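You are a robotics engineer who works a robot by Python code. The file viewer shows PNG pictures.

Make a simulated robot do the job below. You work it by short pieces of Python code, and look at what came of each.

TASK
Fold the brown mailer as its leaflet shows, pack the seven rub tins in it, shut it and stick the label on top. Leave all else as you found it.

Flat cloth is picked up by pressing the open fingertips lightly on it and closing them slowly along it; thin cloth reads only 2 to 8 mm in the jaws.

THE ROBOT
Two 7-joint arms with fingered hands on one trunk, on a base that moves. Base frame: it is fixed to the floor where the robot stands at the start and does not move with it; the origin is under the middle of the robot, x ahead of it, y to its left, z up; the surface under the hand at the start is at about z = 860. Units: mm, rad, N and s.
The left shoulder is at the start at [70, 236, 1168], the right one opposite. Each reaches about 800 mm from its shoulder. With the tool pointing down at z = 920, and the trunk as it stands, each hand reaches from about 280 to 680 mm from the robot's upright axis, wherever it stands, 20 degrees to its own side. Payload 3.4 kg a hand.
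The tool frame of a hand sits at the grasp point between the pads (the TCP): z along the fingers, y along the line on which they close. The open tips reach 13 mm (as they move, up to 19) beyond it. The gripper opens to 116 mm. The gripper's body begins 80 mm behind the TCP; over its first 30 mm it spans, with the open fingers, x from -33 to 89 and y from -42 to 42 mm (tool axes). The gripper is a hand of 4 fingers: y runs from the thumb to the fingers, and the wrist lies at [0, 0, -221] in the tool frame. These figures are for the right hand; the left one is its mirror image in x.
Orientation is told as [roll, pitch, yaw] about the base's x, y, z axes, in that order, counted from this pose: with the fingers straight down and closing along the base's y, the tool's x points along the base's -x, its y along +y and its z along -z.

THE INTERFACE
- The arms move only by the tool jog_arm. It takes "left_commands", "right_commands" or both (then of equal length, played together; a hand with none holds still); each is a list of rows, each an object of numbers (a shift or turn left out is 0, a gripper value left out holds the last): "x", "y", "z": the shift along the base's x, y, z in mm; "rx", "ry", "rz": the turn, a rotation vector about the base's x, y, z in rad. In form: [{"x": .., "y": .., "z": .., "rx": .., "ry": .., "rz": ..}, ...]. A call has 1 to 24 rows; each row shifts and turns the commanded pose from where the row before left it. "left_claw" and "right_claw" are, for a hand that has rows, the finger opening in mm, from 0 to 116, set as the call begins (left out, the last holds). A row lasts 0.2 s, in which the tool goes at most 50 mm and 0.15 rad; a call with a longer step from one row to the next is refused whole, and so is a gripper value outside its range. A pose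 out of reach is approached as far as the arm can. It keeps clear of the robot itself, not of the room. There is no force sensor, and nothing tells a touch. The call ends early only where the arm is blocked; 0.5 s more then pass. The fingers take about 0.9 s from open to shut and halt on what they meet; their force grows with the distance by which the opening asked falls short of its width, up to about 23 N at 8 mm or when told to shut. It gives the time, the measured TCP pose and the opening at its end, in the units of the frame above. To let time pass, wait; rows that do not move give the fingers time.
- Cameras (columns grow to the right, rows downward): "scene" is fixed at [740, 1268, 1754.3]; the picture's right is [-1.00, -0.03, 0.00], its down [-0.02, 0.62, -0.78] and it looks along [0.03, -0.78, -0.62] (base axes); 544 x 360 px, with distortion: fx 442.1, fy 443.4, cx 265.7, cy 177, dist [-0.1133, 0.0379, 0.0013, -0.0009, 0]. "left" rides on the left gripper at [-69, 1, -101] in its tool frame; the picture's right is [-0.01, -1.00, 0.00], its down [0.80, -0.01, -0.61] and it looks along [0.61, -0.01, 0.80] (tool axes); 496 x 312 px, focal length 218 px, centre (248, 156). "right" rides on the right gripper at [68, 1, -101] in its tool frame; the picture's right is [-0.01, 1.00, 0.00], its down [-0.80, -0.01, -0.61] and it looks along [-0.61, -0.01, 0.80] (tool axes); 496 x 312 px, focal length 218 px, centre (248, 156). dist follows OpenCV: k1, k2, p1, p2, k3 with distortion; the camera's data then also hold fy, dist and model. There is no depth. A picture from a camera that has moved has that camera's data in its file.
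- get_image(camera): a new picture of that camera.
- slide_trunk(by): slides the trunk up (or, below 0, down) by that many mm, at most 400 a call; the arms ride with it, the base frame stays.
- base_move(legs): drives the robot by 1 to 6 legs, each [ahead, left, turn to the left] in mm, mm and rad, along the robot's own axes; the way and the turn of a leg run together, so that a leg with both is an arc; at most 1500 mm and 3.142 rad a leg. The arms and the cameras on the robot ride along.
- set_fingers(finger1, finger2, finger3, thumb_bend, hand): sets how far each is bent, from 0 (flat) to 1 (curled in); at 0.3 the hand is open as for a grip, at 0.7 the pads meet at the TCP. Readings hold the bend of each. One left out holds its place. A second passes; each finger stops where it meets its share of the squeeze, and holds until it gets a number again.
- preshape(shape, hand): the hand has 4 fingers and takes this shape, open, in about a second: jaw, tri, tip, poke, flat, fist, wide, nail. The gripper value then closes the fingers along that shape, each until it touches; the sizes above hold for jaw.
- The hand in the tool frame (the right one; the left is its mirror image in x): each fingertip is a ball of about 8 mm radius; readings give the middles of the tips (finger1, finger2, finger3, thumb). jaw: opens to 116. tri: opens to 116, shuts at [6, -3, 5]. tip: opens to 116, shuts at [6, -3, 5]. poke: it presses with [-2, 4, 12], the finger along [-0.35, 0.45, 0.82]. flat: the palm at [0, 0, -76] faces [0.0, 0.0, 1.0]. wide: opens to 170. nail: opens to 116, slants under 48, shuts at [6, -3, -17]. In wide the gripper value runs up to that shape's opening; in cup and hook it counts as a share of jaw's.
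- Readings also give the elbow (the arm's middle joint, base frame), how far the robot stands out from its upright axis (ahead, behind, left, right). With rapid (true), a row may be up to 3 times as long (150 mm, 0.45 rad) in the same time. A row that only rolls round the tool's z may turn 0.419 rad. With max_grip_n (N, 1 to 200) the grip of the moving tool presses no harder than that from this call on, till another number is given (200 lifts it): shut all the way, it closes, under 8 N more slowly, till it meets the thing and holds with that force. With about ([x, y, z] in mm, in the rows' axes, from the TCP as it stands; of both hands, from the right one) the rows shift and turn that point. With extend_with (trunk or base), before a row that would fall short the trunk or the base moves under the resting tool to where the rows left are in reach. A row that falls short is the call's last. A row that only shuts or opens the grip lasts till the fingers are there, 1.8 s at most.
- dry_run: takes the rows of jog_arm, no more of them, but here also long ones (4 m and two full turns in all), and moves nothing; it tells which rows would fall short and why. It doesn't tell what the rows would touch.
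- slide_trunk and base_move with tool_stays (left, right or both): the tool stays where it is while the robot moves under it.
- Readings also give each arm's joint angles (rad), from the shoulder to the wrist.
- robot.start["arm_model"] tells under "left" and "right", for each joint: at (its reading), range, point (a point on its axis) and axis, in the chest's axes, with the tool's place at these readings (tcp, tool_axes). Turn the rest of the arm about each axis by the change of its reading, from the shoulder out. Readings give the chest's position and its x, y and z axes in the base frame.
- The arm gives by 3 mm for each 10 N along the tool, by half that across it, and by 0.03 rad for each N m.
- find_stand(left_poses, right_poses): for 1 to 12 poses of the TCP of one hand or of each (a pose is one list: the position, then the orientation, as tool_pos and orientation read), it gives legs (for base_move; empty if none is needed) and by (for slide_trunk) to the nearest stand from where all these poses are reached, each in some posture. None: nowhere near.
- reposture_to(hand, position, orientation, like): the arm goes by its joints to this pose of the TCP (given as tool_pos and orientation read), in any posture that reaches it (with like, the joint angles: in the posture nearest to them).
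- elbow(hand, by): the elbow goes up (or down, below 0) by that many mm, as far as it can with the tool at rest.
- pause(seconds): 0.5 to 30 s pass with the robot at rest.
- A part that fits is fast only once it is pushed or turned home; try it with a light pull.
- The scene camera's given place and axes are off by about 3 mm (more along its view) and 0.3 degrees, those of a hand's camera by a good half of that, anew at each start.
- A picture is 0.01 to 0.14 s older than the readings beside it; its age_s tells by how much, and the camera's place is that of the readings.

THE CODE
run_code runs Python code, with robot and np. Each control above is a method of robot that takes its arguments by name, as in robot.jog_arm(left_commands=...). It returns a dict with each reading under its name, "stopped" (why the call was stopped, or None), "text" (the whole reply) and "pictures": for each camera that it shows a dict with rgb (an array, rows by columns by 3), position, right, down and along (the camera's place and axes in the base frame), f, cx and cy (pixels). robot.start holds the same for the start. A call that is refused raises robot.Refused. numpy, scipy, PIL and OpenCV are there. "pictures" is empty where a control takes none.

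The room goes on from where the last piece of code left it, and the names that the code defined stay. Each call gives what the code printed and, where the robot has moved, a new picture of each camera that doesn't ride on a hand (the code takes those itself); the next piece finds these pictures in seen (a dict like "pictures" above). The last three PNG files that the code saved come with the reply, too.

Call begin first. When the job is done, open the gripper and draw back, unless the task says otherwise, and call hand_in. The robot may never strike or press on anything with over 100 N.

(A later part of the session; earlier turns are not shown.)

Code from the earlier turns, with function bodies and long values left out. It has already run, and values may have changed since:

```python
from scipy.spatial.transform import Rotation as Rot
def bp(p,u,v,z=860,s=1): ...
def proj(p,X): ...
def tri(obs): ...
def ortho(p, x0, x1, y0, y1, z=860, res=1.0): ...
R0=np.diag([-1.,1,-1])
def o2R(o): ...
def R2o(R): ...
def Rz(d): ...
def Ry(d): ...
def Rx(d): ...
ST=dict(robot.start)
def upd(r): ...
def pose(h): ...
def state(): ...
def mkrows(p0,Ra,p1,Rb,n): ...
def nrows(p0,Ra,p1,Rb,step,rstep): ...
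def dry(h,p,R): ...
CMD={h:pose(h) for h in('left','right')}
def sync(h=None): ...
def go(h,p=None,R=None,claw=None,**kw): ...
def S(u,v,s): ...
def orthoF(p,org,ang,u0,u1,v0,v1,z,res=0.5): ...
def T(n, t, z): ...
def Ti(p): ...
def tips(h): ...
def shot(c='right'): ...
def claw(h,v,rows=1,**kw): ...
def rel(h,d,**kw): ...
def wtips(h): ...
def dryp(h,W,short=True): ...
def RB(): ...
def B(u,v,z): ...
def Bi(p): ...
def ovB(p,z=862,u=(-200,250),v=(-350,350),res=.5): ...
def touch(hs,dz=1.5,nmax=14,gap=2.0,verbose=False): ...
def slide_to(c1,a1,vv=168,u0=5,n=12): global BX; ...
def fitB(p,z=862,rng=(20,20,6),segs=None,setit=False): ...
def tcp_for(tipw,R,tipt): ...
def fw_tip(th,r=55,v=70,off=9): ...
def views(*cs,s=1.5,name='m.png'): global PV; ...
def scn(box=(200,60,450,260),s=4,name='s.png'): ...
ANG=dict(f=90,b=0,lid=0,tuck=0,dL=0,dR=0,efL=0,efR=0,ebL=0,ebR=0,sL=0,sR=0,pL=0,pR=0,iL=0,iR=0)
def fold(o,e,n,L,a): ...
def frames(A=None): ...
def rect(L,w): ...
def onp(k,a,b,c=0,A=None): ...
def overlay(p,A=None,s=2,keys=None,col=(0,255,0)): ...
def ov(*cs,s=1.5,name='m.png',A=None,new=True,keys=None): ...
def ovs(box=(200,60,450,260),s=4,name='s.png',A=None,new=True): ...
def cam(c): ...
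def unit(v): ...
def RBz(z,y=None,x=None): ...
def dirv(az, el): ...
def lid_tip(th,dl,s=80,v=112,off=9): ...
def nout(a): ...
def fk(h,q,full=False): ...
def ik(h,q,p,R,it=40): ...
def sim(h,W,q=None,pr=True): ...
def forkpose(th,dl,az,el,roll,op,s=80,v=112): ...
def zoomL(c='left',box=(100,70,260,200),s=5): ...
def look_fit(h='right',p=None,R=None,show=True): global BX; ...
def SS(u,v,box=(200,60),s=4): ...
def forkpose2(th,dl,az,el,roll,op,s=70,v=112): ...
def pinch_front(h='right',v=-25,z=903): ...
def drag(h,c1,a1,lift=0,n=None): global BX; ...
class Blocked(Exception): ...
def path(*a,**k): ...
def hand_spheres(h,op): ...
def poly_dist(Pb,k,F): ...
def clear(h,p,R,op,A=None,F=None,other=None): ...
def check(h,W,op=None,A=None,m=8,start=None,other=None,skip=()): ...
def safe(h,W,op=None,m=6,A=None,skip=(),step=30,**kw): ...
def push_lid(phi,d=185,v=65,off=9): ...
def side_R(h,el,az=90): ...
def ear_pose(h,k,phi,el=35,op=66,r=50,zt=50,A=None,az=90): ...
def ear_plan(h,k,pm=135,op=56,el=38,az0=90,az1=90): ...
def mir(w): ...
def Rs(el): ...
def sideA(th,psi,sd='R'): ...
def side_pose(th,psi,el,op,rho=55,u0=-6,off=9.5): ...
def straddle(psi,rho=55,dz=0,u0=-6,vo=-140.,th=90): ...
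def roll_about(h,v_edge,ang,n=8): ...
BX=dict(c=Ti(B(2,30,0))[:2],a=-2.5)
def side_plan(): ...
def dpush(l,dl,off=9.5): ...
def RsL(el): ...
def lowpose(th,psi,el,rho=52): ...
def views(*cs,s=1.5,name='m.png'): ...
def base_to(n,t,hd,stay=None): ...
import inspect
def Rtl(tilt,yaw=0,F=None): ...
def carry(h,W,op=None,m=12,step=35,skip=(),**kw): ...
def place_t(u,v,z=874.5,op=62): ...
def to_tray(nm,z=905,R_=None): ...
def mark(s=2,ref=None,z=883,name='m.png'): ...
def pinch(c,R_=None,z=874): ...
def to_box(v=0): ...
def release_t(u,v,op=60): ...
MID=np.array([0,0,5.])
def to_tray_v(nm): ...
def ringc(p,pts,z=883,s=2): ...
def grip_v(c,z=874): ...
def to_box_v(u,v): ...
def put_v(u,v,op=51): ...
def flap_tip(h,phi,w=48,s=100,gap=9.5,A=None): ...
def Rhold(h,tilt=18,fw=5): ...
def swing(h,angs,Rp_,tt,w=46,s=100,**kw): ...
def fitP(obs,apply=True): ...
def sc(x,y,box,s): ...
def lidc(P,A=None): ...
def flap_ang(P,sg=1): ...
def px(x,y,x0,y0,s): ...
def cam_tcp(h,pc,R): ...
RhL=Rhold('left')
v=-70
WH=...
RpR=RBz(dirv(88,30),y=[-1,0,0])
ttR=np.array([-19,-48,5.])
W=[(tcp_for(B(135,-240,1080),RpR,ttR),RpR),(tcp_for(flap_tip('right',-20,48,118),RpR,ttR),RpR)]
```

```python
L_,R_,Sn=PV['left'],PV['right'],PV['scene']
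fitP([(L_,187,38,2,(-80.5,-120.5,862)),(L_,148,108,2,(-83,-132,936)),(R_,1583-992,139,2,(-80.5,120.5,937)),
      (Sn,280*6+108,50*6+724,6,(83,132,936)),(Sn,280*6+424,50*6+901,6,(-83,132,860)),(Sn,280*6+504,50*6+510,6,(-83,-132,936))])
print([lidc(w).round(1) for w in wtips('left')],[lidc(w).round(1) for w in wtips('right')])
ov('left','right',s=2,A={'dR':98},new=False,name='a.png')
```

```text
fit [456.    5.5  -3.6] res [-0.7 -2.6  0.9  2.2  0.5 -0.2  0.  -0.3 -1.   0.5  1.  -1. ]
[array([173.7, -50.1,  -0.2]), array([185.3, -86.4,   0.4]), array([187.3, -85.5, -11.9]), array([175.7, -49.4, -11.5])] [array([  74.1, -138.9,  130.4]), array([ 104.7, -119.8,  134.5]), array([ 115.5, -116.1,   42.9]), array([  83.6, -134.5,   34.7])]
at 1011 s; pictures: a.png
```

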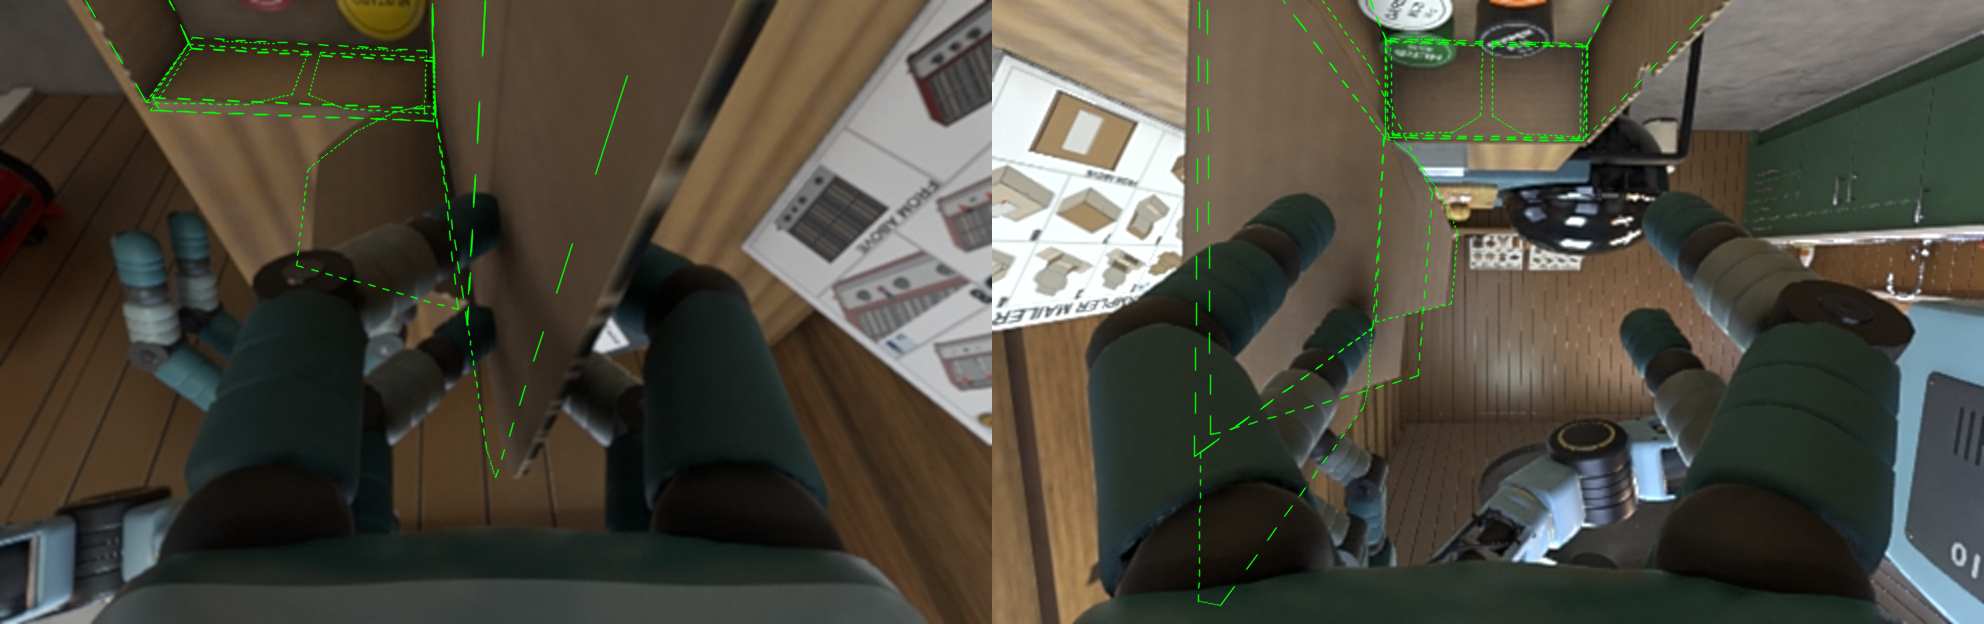

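```python
ANG['lid']=-6
swing('right',[115,127,138],RpR,ttR,w=47,s=117,fine=True)
print([lidc(w).round(1) for w in wtips('right')],[lidc(w).round(1) for w in wtips('left')])
ov('left','right',s=2,A={'dR':138},name='a.png')
swing('right',[125,110,95,75],RpR,ttR,w=47,s=117)
ov('left','right',s=2,A={'dR':93}); ovs(box=(280,50,380,210),s=6,A={'dR':93})
```

```text
[array([ -36. , -112.1, 1025.2]), array([ -37.3,  -92.9, 1056. ]), array([  58.8,  -90.3, 1058.6]), array([  60.1, -108. , 1025.8])]
[array([  72. , -112.1,  129.1]), array([102.4, -92.9, 134.1]), array([116.7, -90.3,  39.1]), array([  84.3, -108. ,   33.8])] [array([173.3, -50.6,   5.9]), array([184.9, -87. ,   6.8]), array([187.3, -86. ,  -5.4]), array([175.7, -49.9,  -5.4])]
[array([ -39.7, -162.2, 1027.3]), array([ -40.9, -143. , 1058.1]), array([  56.5, -139.3, 1059.2]), array([  56.4, -157.9, 1027.9])]
at 1017 s; pictures: scene, a.png, m.png, s.png
```

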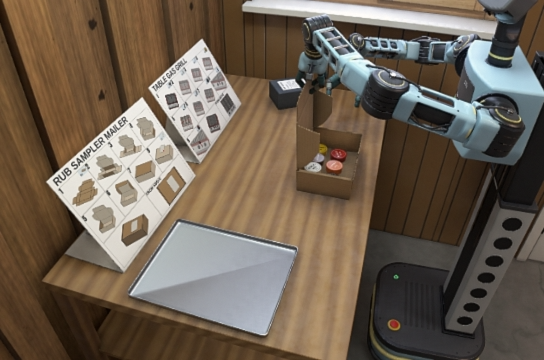

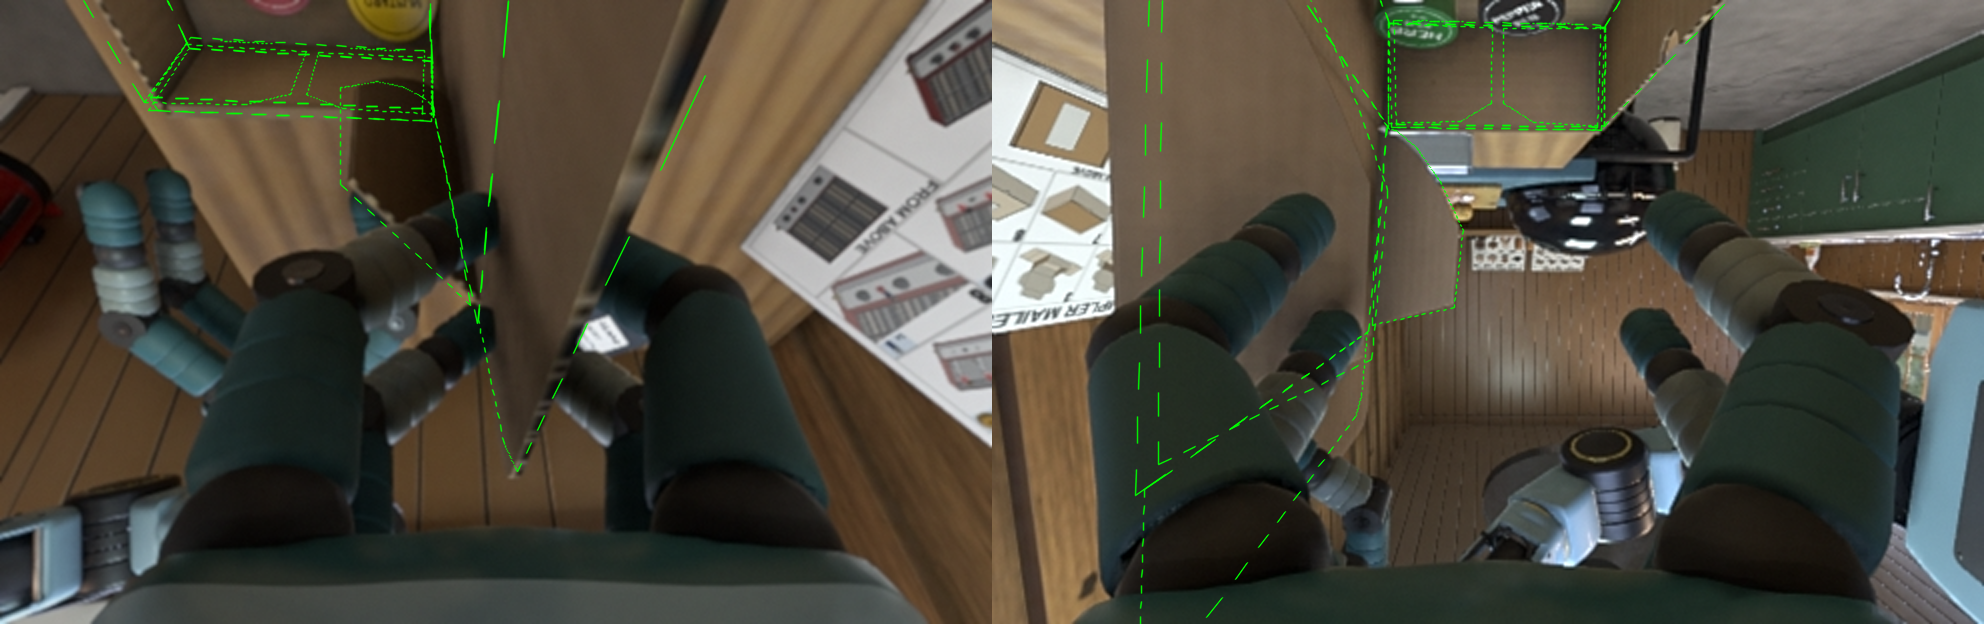

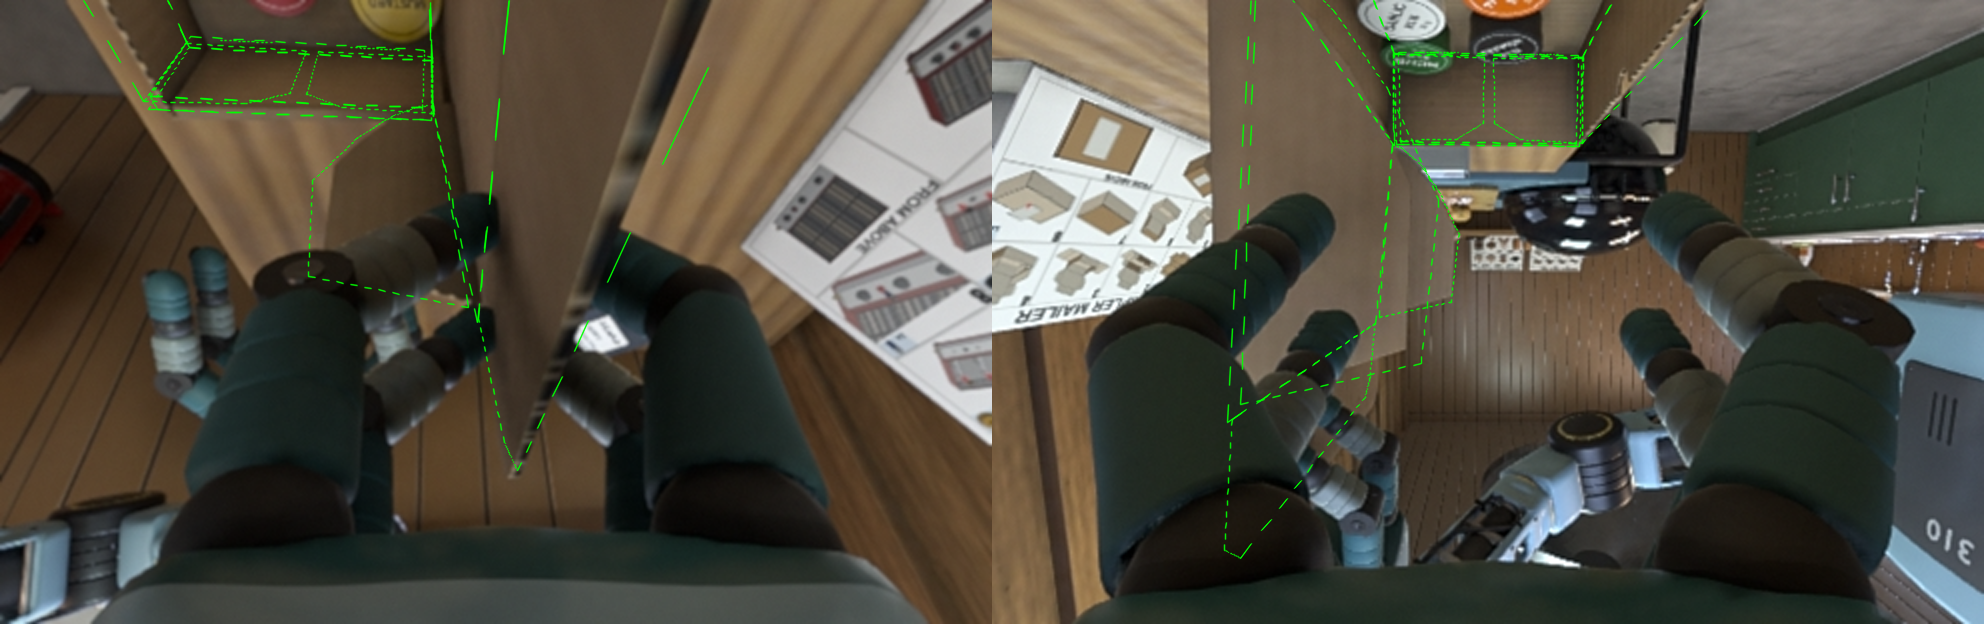

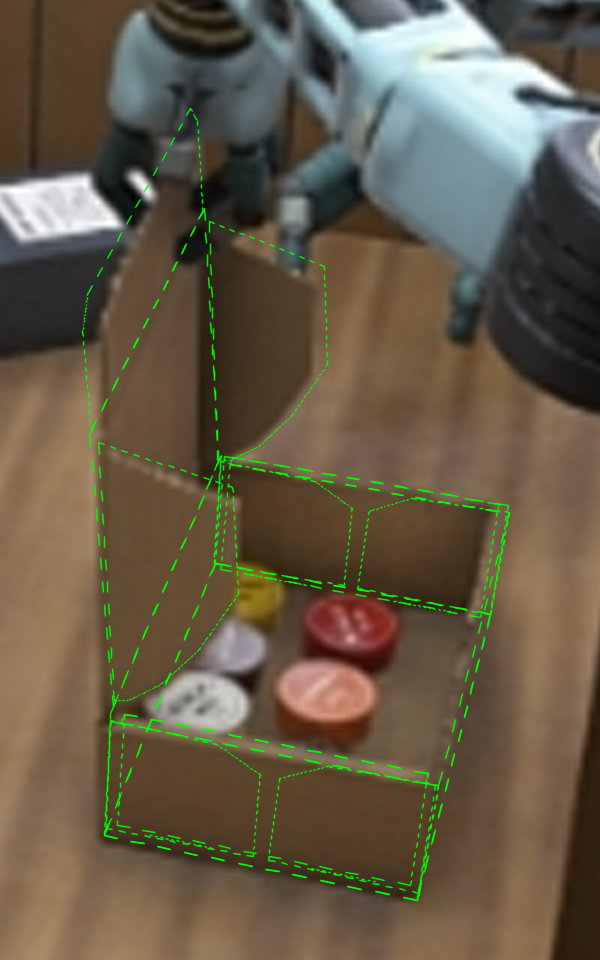

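```python
ANG['dR']=93
BX['c']=Ti(B(4,-1,0))[:2]; BX['a']=-2; ANG['lid']=-4
carry('right',[(B(-10,-240,1090),RpR)],op=80,m=10)
def Rtr(tilt,yaw=0): return RB()@Rz(yaw)@Ry(-tilt)@Rz(180)@R0
print((RB().T@Rtr(0,-90)).round(1))
Rr45=Rtr(48)
W=[(B(-30,-250,1110),Rtr(0,-45)),(cam_tcp('right',B(-45,-120,1250),Rr45),Rr45)]
sim('right',W); claw('right',116,rows=2)
carry('right',W,op=116,m=12,fine=True)
ov('right',s=2.5); print(Bi(PV['right']['position']))
```

```text
[[ 0. -1.  0.]
 [-1. -0.  0.]
 [ 0.  0. -1.]]
[1.45, 0.98, -1.06, 1.95, -1.48, 1.98, 0.21] err 0.000 elb [-204. -468. 1209.] wr [ -30. -250. 1331.]
[1.46, 0.72, -1.22, 2.43, -2.28, 1.86, -0.07] err 0.000 elb [-156. -413. 1203.] wr [-180. -119. 1280.]
[ -43.9 -118.6 1249.9]
at 1024 s; pictures: scene, m.png
```

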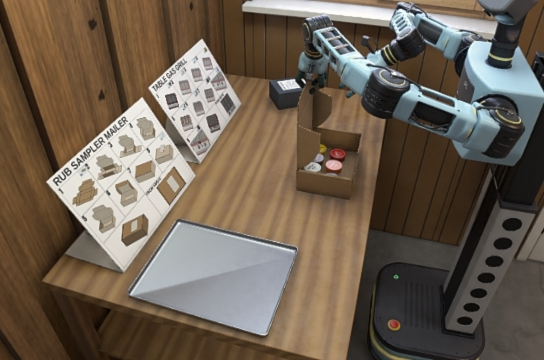

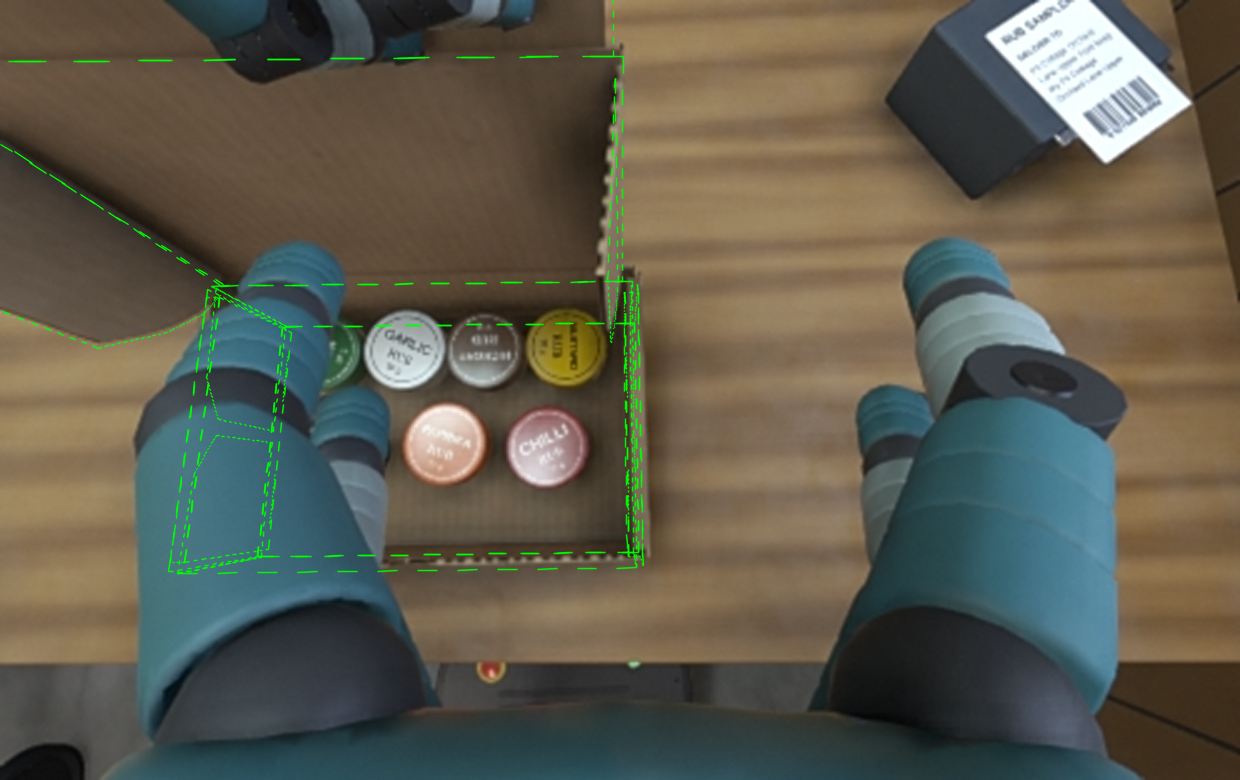

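```python
ANG['dR']=96; BX['c']=Ti(B(5,-1.5,0))[:2]; BX['a']=-1.2; ANG['lid']=-3
ov('right',s=2,new=False,name='a.png')
carry('right',[(B(-60,-290,1120),Rtr(20,0))],op=116,m=12)
def rotv(a): return RB()@Ry(-a)@RB().T
def tuck_pose(phi,lag=0,a=45,v=-20,lid=None):
    A={'tuck':phi}; 
    if lid is not None: A['lid']=lid
    R_=rotv(phi-lag+(0 if lid is None else lid-ANG['lid']))@Rhold('left',15,-2)
    return (tcp_for(onp('tuck',a,v,0,A),R_,MID),R_)
print((RB().T@tuck_pose(90)[1]).round(2))
seq=[(0,0),(15,-8),(30,-8),(45,-4),(60,0),(75,5),(95,12)]
W=[tuck_pose(*x) for x in seq]
print(dryp('left',W)); sim('left',W)
check('left',W,op=2,m=15,A=[{'tuck':x[0]} for x in seq],skip=('tuck',))
```

```text
right err [-0.1 -3.7 -2.3] 0.005
[[-0.3 -0.   1. ]
 [-1.   0.  -0.3]
 [ 0.  -1.  -0. ]]
every row is in reach
[1.83, 0.05, -1.54, 0.76, -1.2, 1.64, 0.74] err 0.000 elb [-137.  211. 1289.] wr [ 105.   39. 1359.]
[1.87, 0.37, -1.56, 1.48, -1.51, 1.31, 1.07] err 0.000 elb [-149.  296. 1295.] wr [   7.   39. 1344.]
[1.9, 0.47, -1.64, 1.8, -1.81, 1.17, 1.32] err 0.000 elb [-161.  324. 1299.] wr [ -54.   39. 1313.]
[1.92, 0.51, -1.72, 2.0, -2.1, 1.14, 1.53] err 0.000 elb [-166.  334. 1300.] wr [ -95.   39. 1279.]
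[1.92, 0.52, -1.82, 2.14, -2.42, 1.17, 1.75] err 0.000 elb [-165.  335. 1297.] wr [-129.   39. 1237.]
[1.92, 0.47, -1.95, 2.21, -2.72, 1.25, 1.94] err 0.000 elb [-160.  325. 1295.] wr [-151.   39. 1192.]
[2.3, 0.01, -2.44, 2.22, -2.86, 1.34, 2.62] err 0.001 elb [-182.  208. 1382.] wr [-167.   39. 1129.]
at 1026 s; pictures: scene, a.png
```

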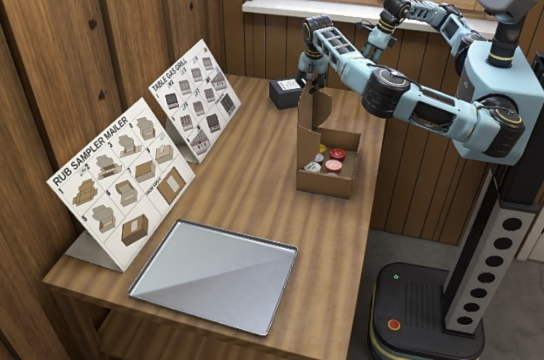

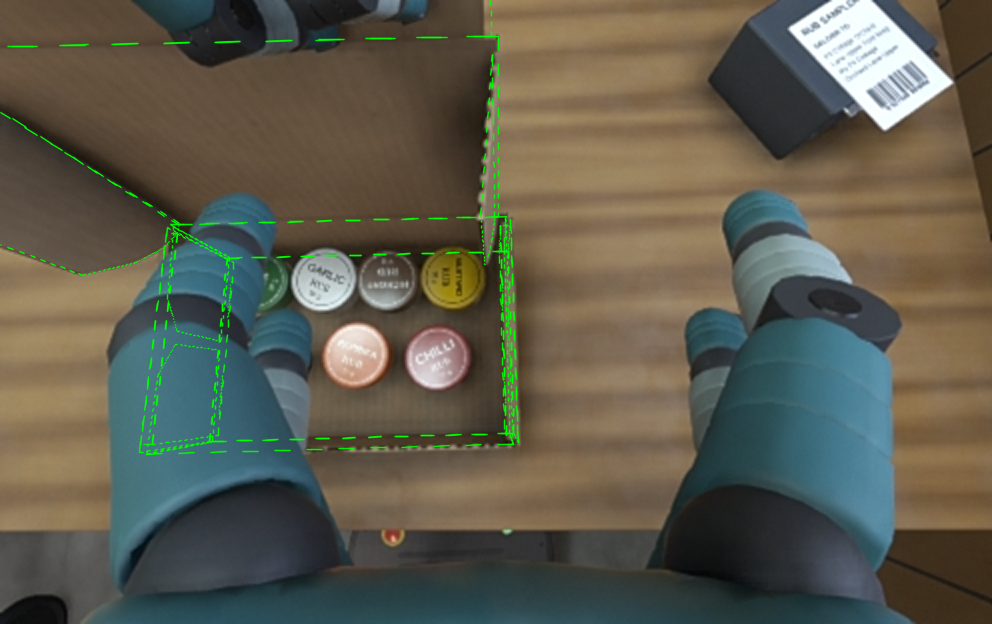

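```python
claw('left',60,rows=3)
carry('left',[tuck_pose(0)],op=60,m=6,step=15,fine=True)
ov('left',s=1.5,name='a.png')
claw('left',20,rows=2); claw('left',0,rows=1)
print(ST['left_opening'],[lidc(w).round(1) for w in wtips('left')])
ovs(box=(280,50,380,210),s=6)
```

```text
0.1 [array([198.4,  -2.6,   6. ]), array([207.6, -40. ,   7.6]), array([208.1, -39.3,  -4.6]), array([198.9,  -3.8,  -4.8])]
at 1034 s; pictures: scene, a.png, s.png
```

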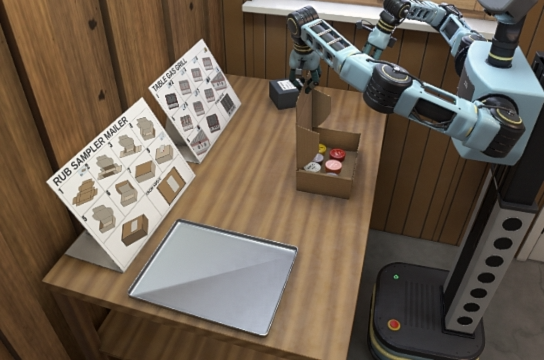

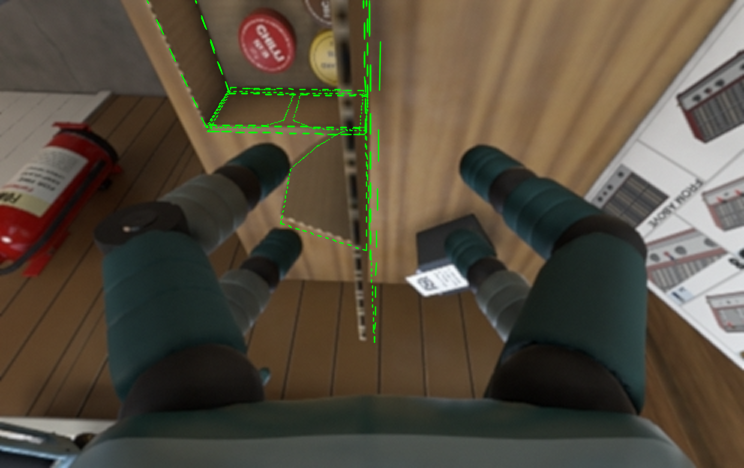

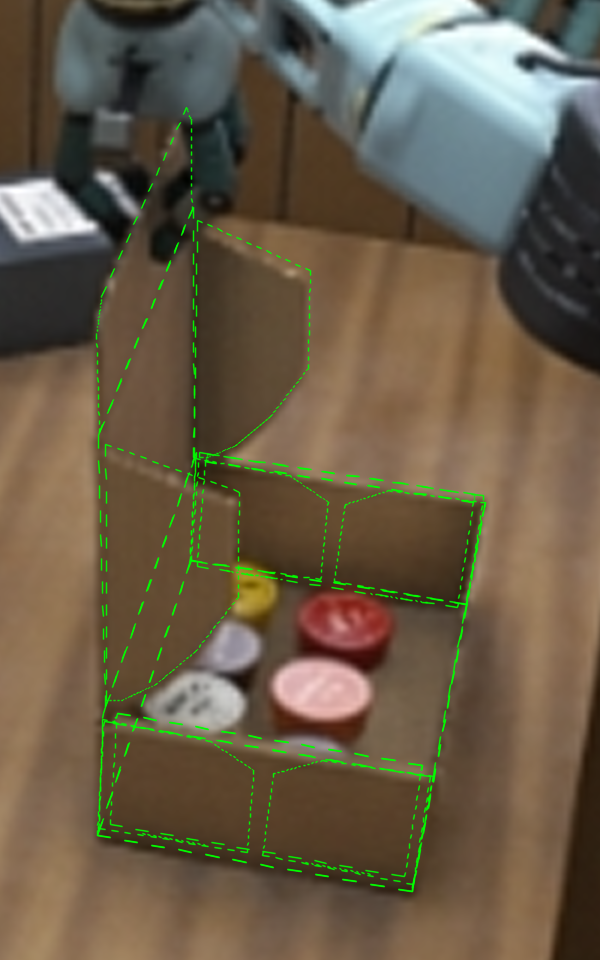

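```python
W=[tuck_pose(*x) for x in [(5,-8),(15,-10),(25,-8),(35,-6)]]
path(L=W,step=6,rstep=.06,free=False)
print(ST['left_opening'],[lidc(w).round(1) for w in wtips('left')])
ov('left','right',s=1.5,A={'tuck':35}); ovs(box=(280,50,380,210),s=6,A={'tuck':35})
```

```text
0.9 [array([190.7,  -1.1,  29.1]), array([200. , -37.6,  33.8]), array([206.8, -37.9,  23.9]), array([199.3,  -1. ,  18.9])]
at 1037 s; pictures: scene, m.png, s.png
```

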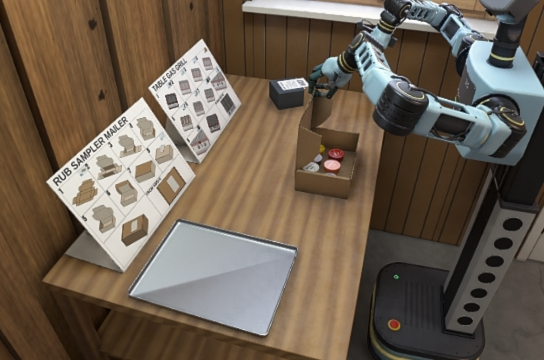

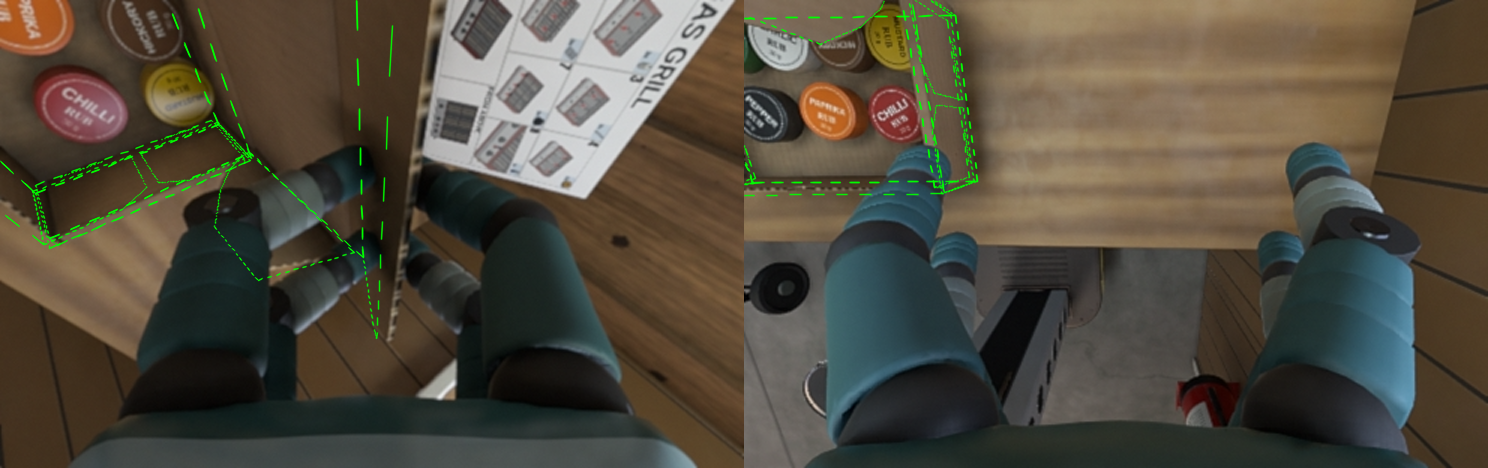

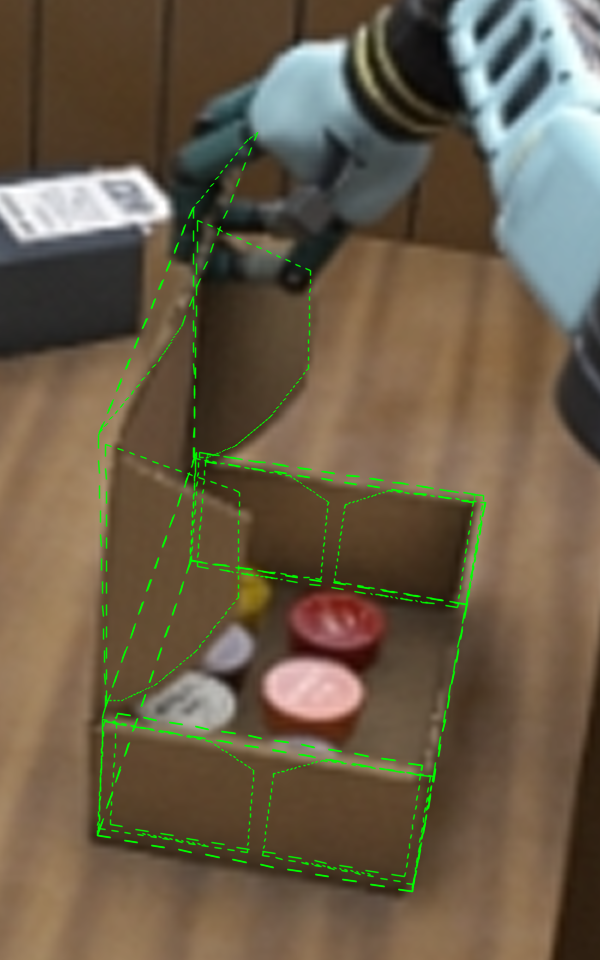

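```python
ov('left',s=2.5,A={'tuck':20,'lid':1},name='a.png'); scn(box=(285,110,370,205),s=10,name='s.png'); ov('right',s=2.5,A={'tuck':20,'lid':1},name='b.png')
```

```text
at 1037 s; pictures: a.png, s.png, b.png
```

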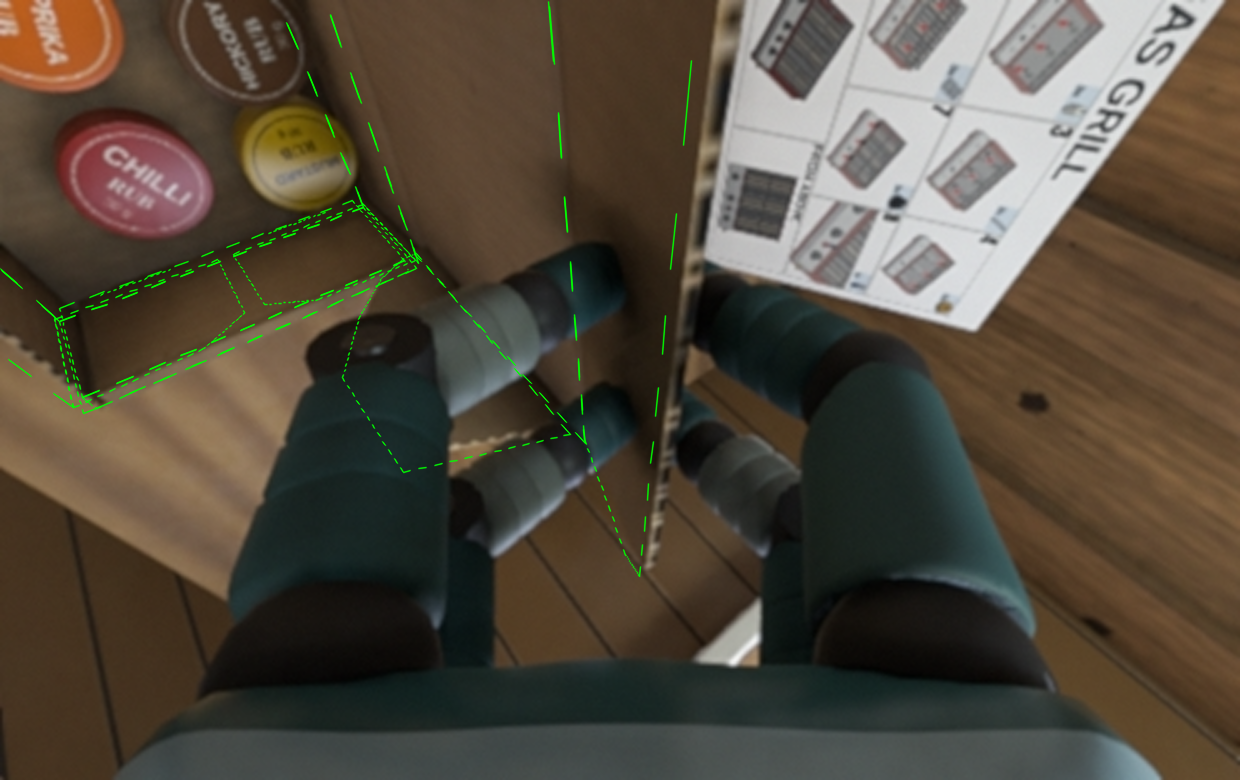

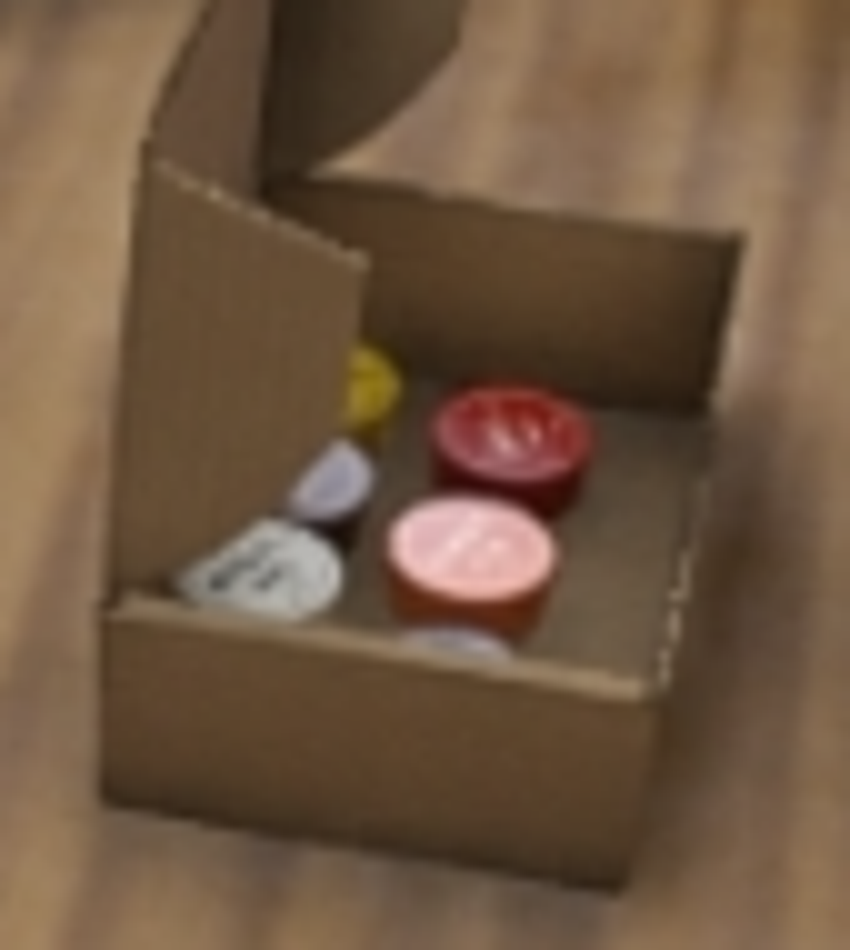

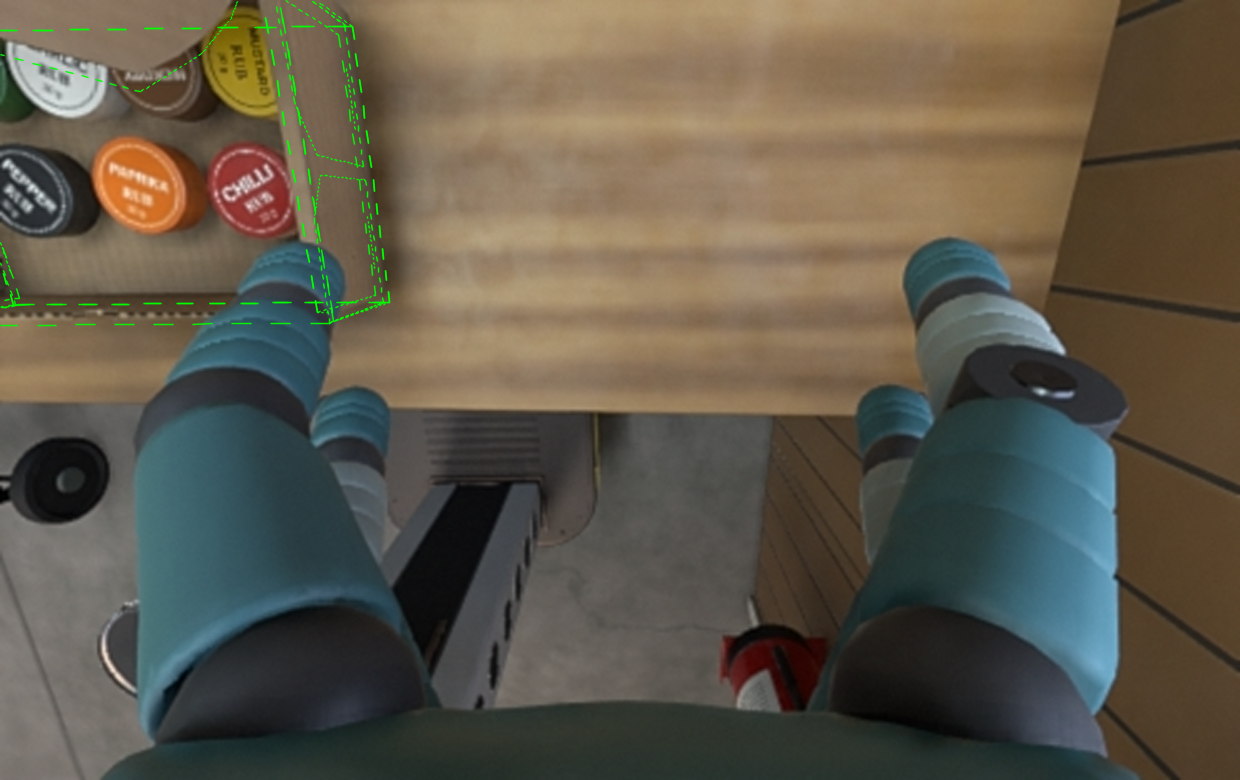

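```python
def pc(k,P,A=None):
    o,e,w,n=frames(A)[k]; d=Bi(P)-o; return np.array([d@e,d@w,d@n])
print([pc('tuck',w,{'tuck':17,'lid':1}).round(1) for w in wtips('left')])
print(tips('left')); print(pose('left')[0]-CMD['left'][0], np.degrees(Rot.from_matrix(pose('left')[1]@CMD['left'][1].T).as_rotvec()))
Sn=cam('scene')
for q,z in [((105,803),860),((620,888),860),((105,603),936),((660,695),936),((745,235),936)]:
    print(Bi(bp(Sn,*px(*q,285,110,10),z)).round(1))
```

```text
[array([37.4, -1.1,  5. ]), array([ 47.7, -37.6,   6.1]), array([ 50.5, -37.9,  -5.6]), array([41.7, -1. , -7.5])]
[[-18.7   6.1   3.3]
 [ 19.2   3.2   3.1]
 [ 19.   -8.7   4.9]
 [-19.   -7.2   3.9]]
[-0.7  0.6  2.4] [-0.2  0.2  0.4]
[ 83.1 134.9 860. ]
[-77.3 131.7 860. ]
[ 87.1 132.5 936. ]
[-80.1 131.2 936. ]
[ -79.  -124.1  936. ]
at 1037 s; pictures: none, as the robot has not moved
```

```python
W=[tuck_pose(*x,a=44) for x in [(45,-2),(55,2),(70,8)]]
path(L=W,step=6,rstep=.06,free=False)
print(ST['left_opening'],[lidc(w).round(1) for w in wtips('left')],pose('left')[0]-CMD['left'][0])
BX['c']=Ti(B(4,1,0))[:2]; ANG['lid']=-2
ov('left',s=2,A={'tuck':65}); ovs(box=(280,50,380,210),s=6,A={'tuck':65}); state()
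```

```text
2.0 [array([168. ,  -1.7,  44. ]), array([172.6, -38.7,  51.9]), array([183.5, -39. ,  46.3]), array([179.8,  -1.7,  37.7])] [-2.9  0.5  1.9]
left [ 605.5   79.4 1117.8] [-61.4   6.9  62.7] open 2.0 q [1.87, 0.52, -1.81, 2.18, -2.52, 1.22, 1.77] elb [487.0, 475.9, 1282.7]
right [ 436.6 -160.5 1118.9] [ -0.3  20.1 166.3] open 115.8 q [1.68, 1.42, -1.26, 2.33, -1.55, 1.65, -0.65] elb [130.8, -315.7, 1231.8]
t 1038.8 base [107.3, 203.1, -0.221] chest [106.7, 203.3, 1215.7]
at 1039 s; pictures: scene, m.png, s.png
```

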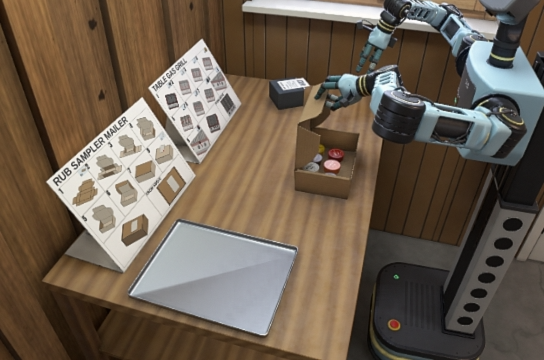

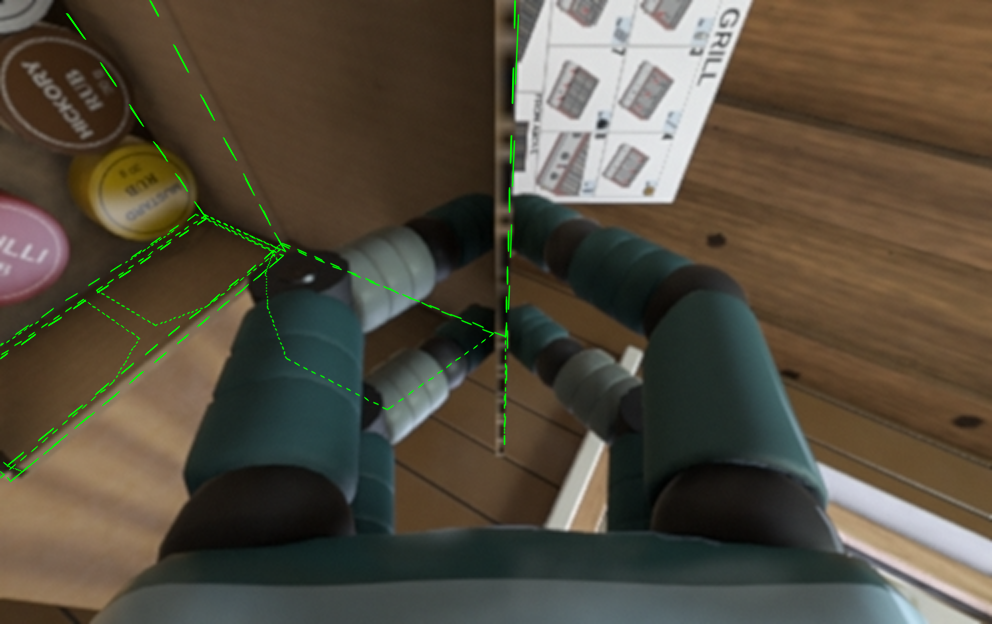

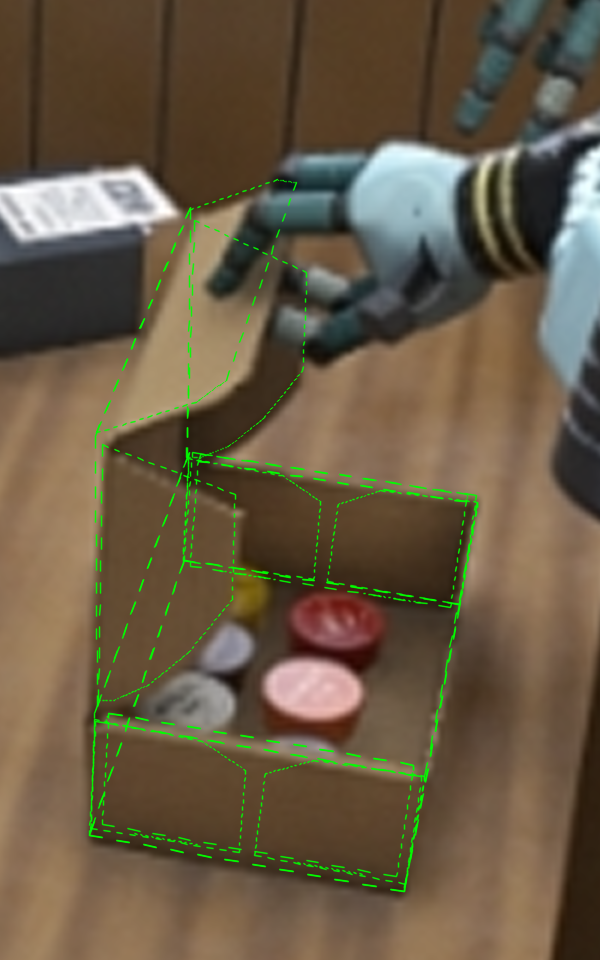

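```python
W=[tuck_pose(*x,a=44) for x in [(80,13),(90,19),(97,24)]]
print(dryp('left',W)); sim('left',W)
path(L=W,step=6,rstep=.06,free=False)
print(ST['left_opening'],[lidc(w).round(1) for w in wtips('left')],pose('left')[0]-CMD['left'][0])
ovs(box=(280,50,380,210),s=6,A={'tuck':95},name='a.png')
W=[tuck_pose(*x,a=44) for x in [(85,16),(72,9),(58,0)]]
path(L=W,step=6,rstep=.06,free=False)
claw('left',20,rows=2); claw('left',60,rows=2)
ov('left',s=2,A={'tuck':58}); ovs(box=(280,50,380,210),s=6,A={'tuck':58})
```

```text
every row is in reach
[1.86, 0.5, -1.89, 2.19, -2.67, 1.23, 1.86] err 0.000 elb [-166.  331. 1281.] wr [-150.   39. 1198.]
[1.87, 0.48, -1.96, 2.21, -2.8, 1.27, 1.94] err 0.000 elb [-163.  325. 1281.] wr [-157.   39. 1176.]
[1.87, 0.45, -2.01, 2.21, -2.86, 1.29, 1.99] err 0.000 elb [-161.  320. 1282.] wr [-159.   39. 1164.]
left err [-2.3 -0.7  3.2] 0.018
1.9 [array([150. ,  -3. ,  43.3]), array([150.1, -39.5,  52. ]), array([161.8, -38.9,  51.9]), array([161.9,  -3.6,  41.5])] [-2.3 -0.7  3.2]
at 1046 s; pictures: scene, a.png, m.png, s.png
```

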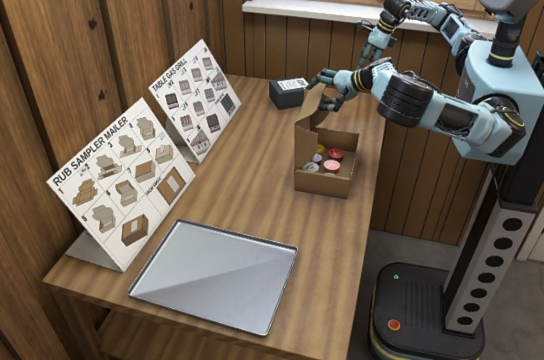

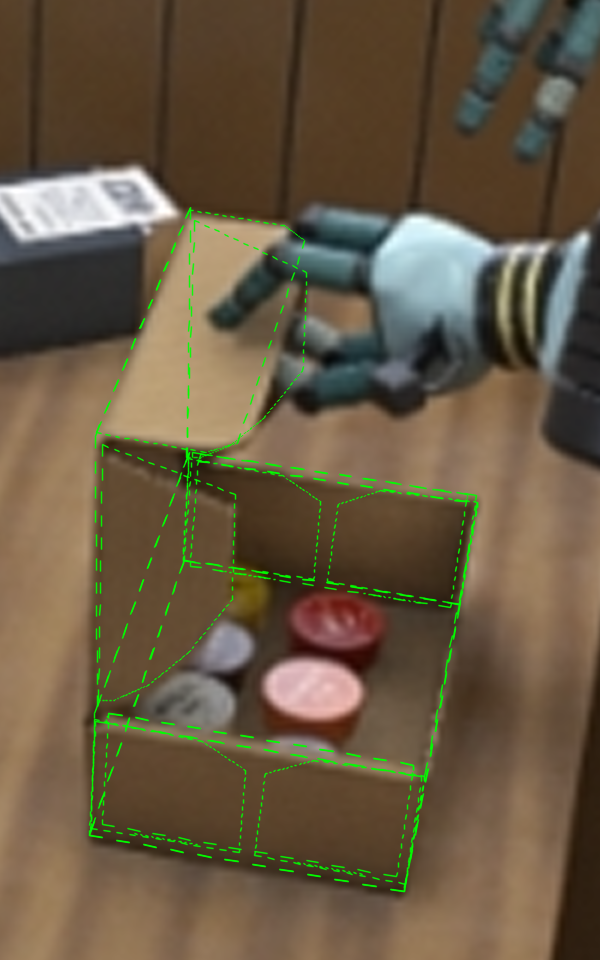

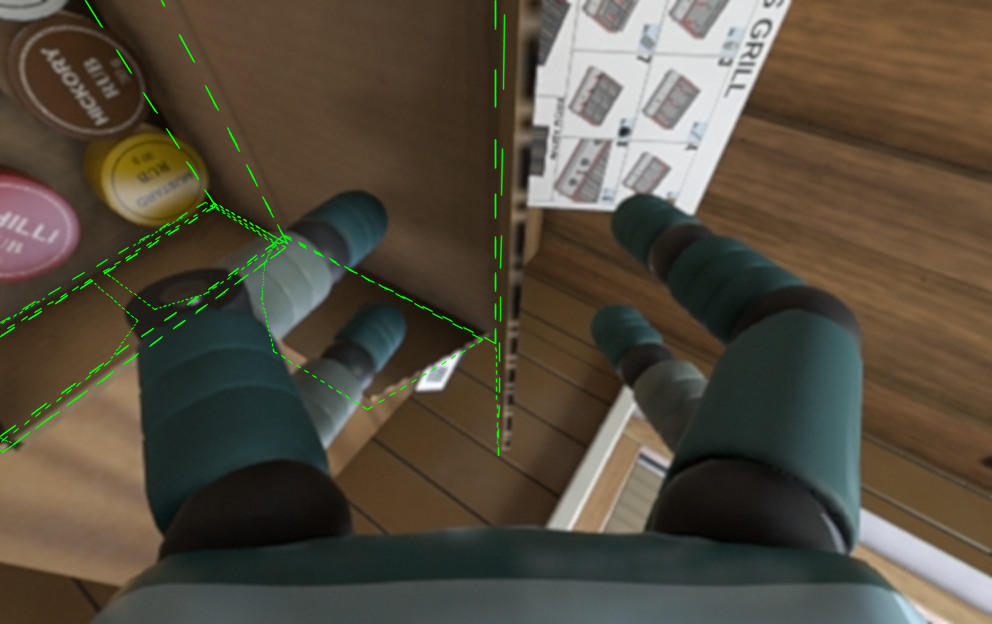

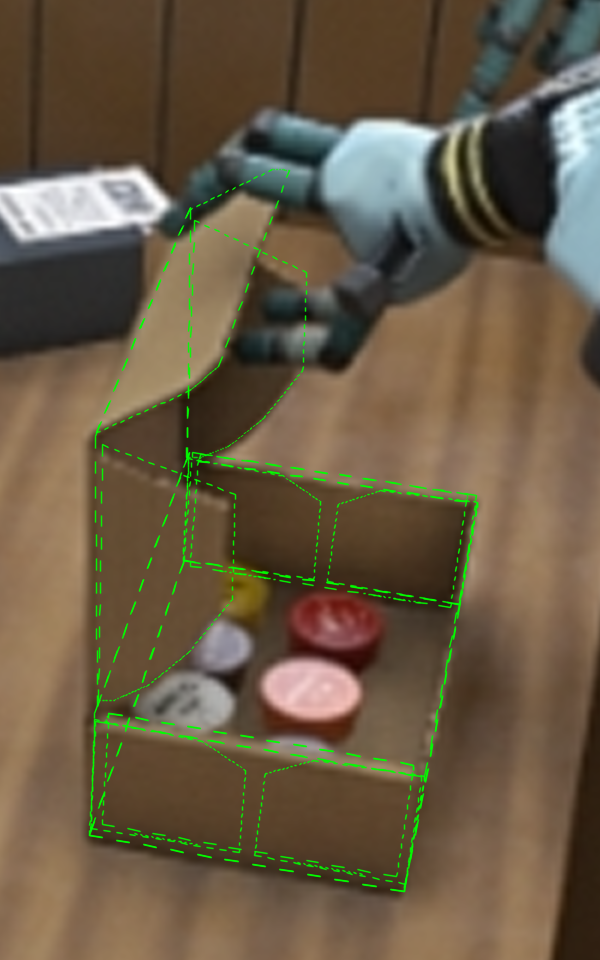

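```python
ANG['tuck']=54
p0,Rc=pose('left')
carry('left',[(p0-Rc[:,2]*45,None)],op=60,m=6,step=20)
Rb=Rtl(45,0,RB())
W=[(B(-20,60,1150),Rtl(35,45,RB())),(cam_tcp('left',B(-25,121,1255),Rb),Rb)]
sim('left',W)
carry('left',W,op=60,m=10,fine=True)
claw('left',116,rows=2)
ov('left',s=2.5); print(Bi(PV['left']['position']))
```

```text
[2.29, 0.22, -1.9, 1.8, -1.41, 1.66, 0.61] err 0.000 elb [-195.  257. 1391.] wr [-110.  -30. 1331.]
[2.24, 0.84, -1.94, 2.35, -1.95, 1.29, -0.01] err 0.000 elb [-246.  409. 1336.] wr [-159.  120. 1291.]
[ -26.5  121.  1252.6]
at 1052 s; pictures: scene, m.png
```

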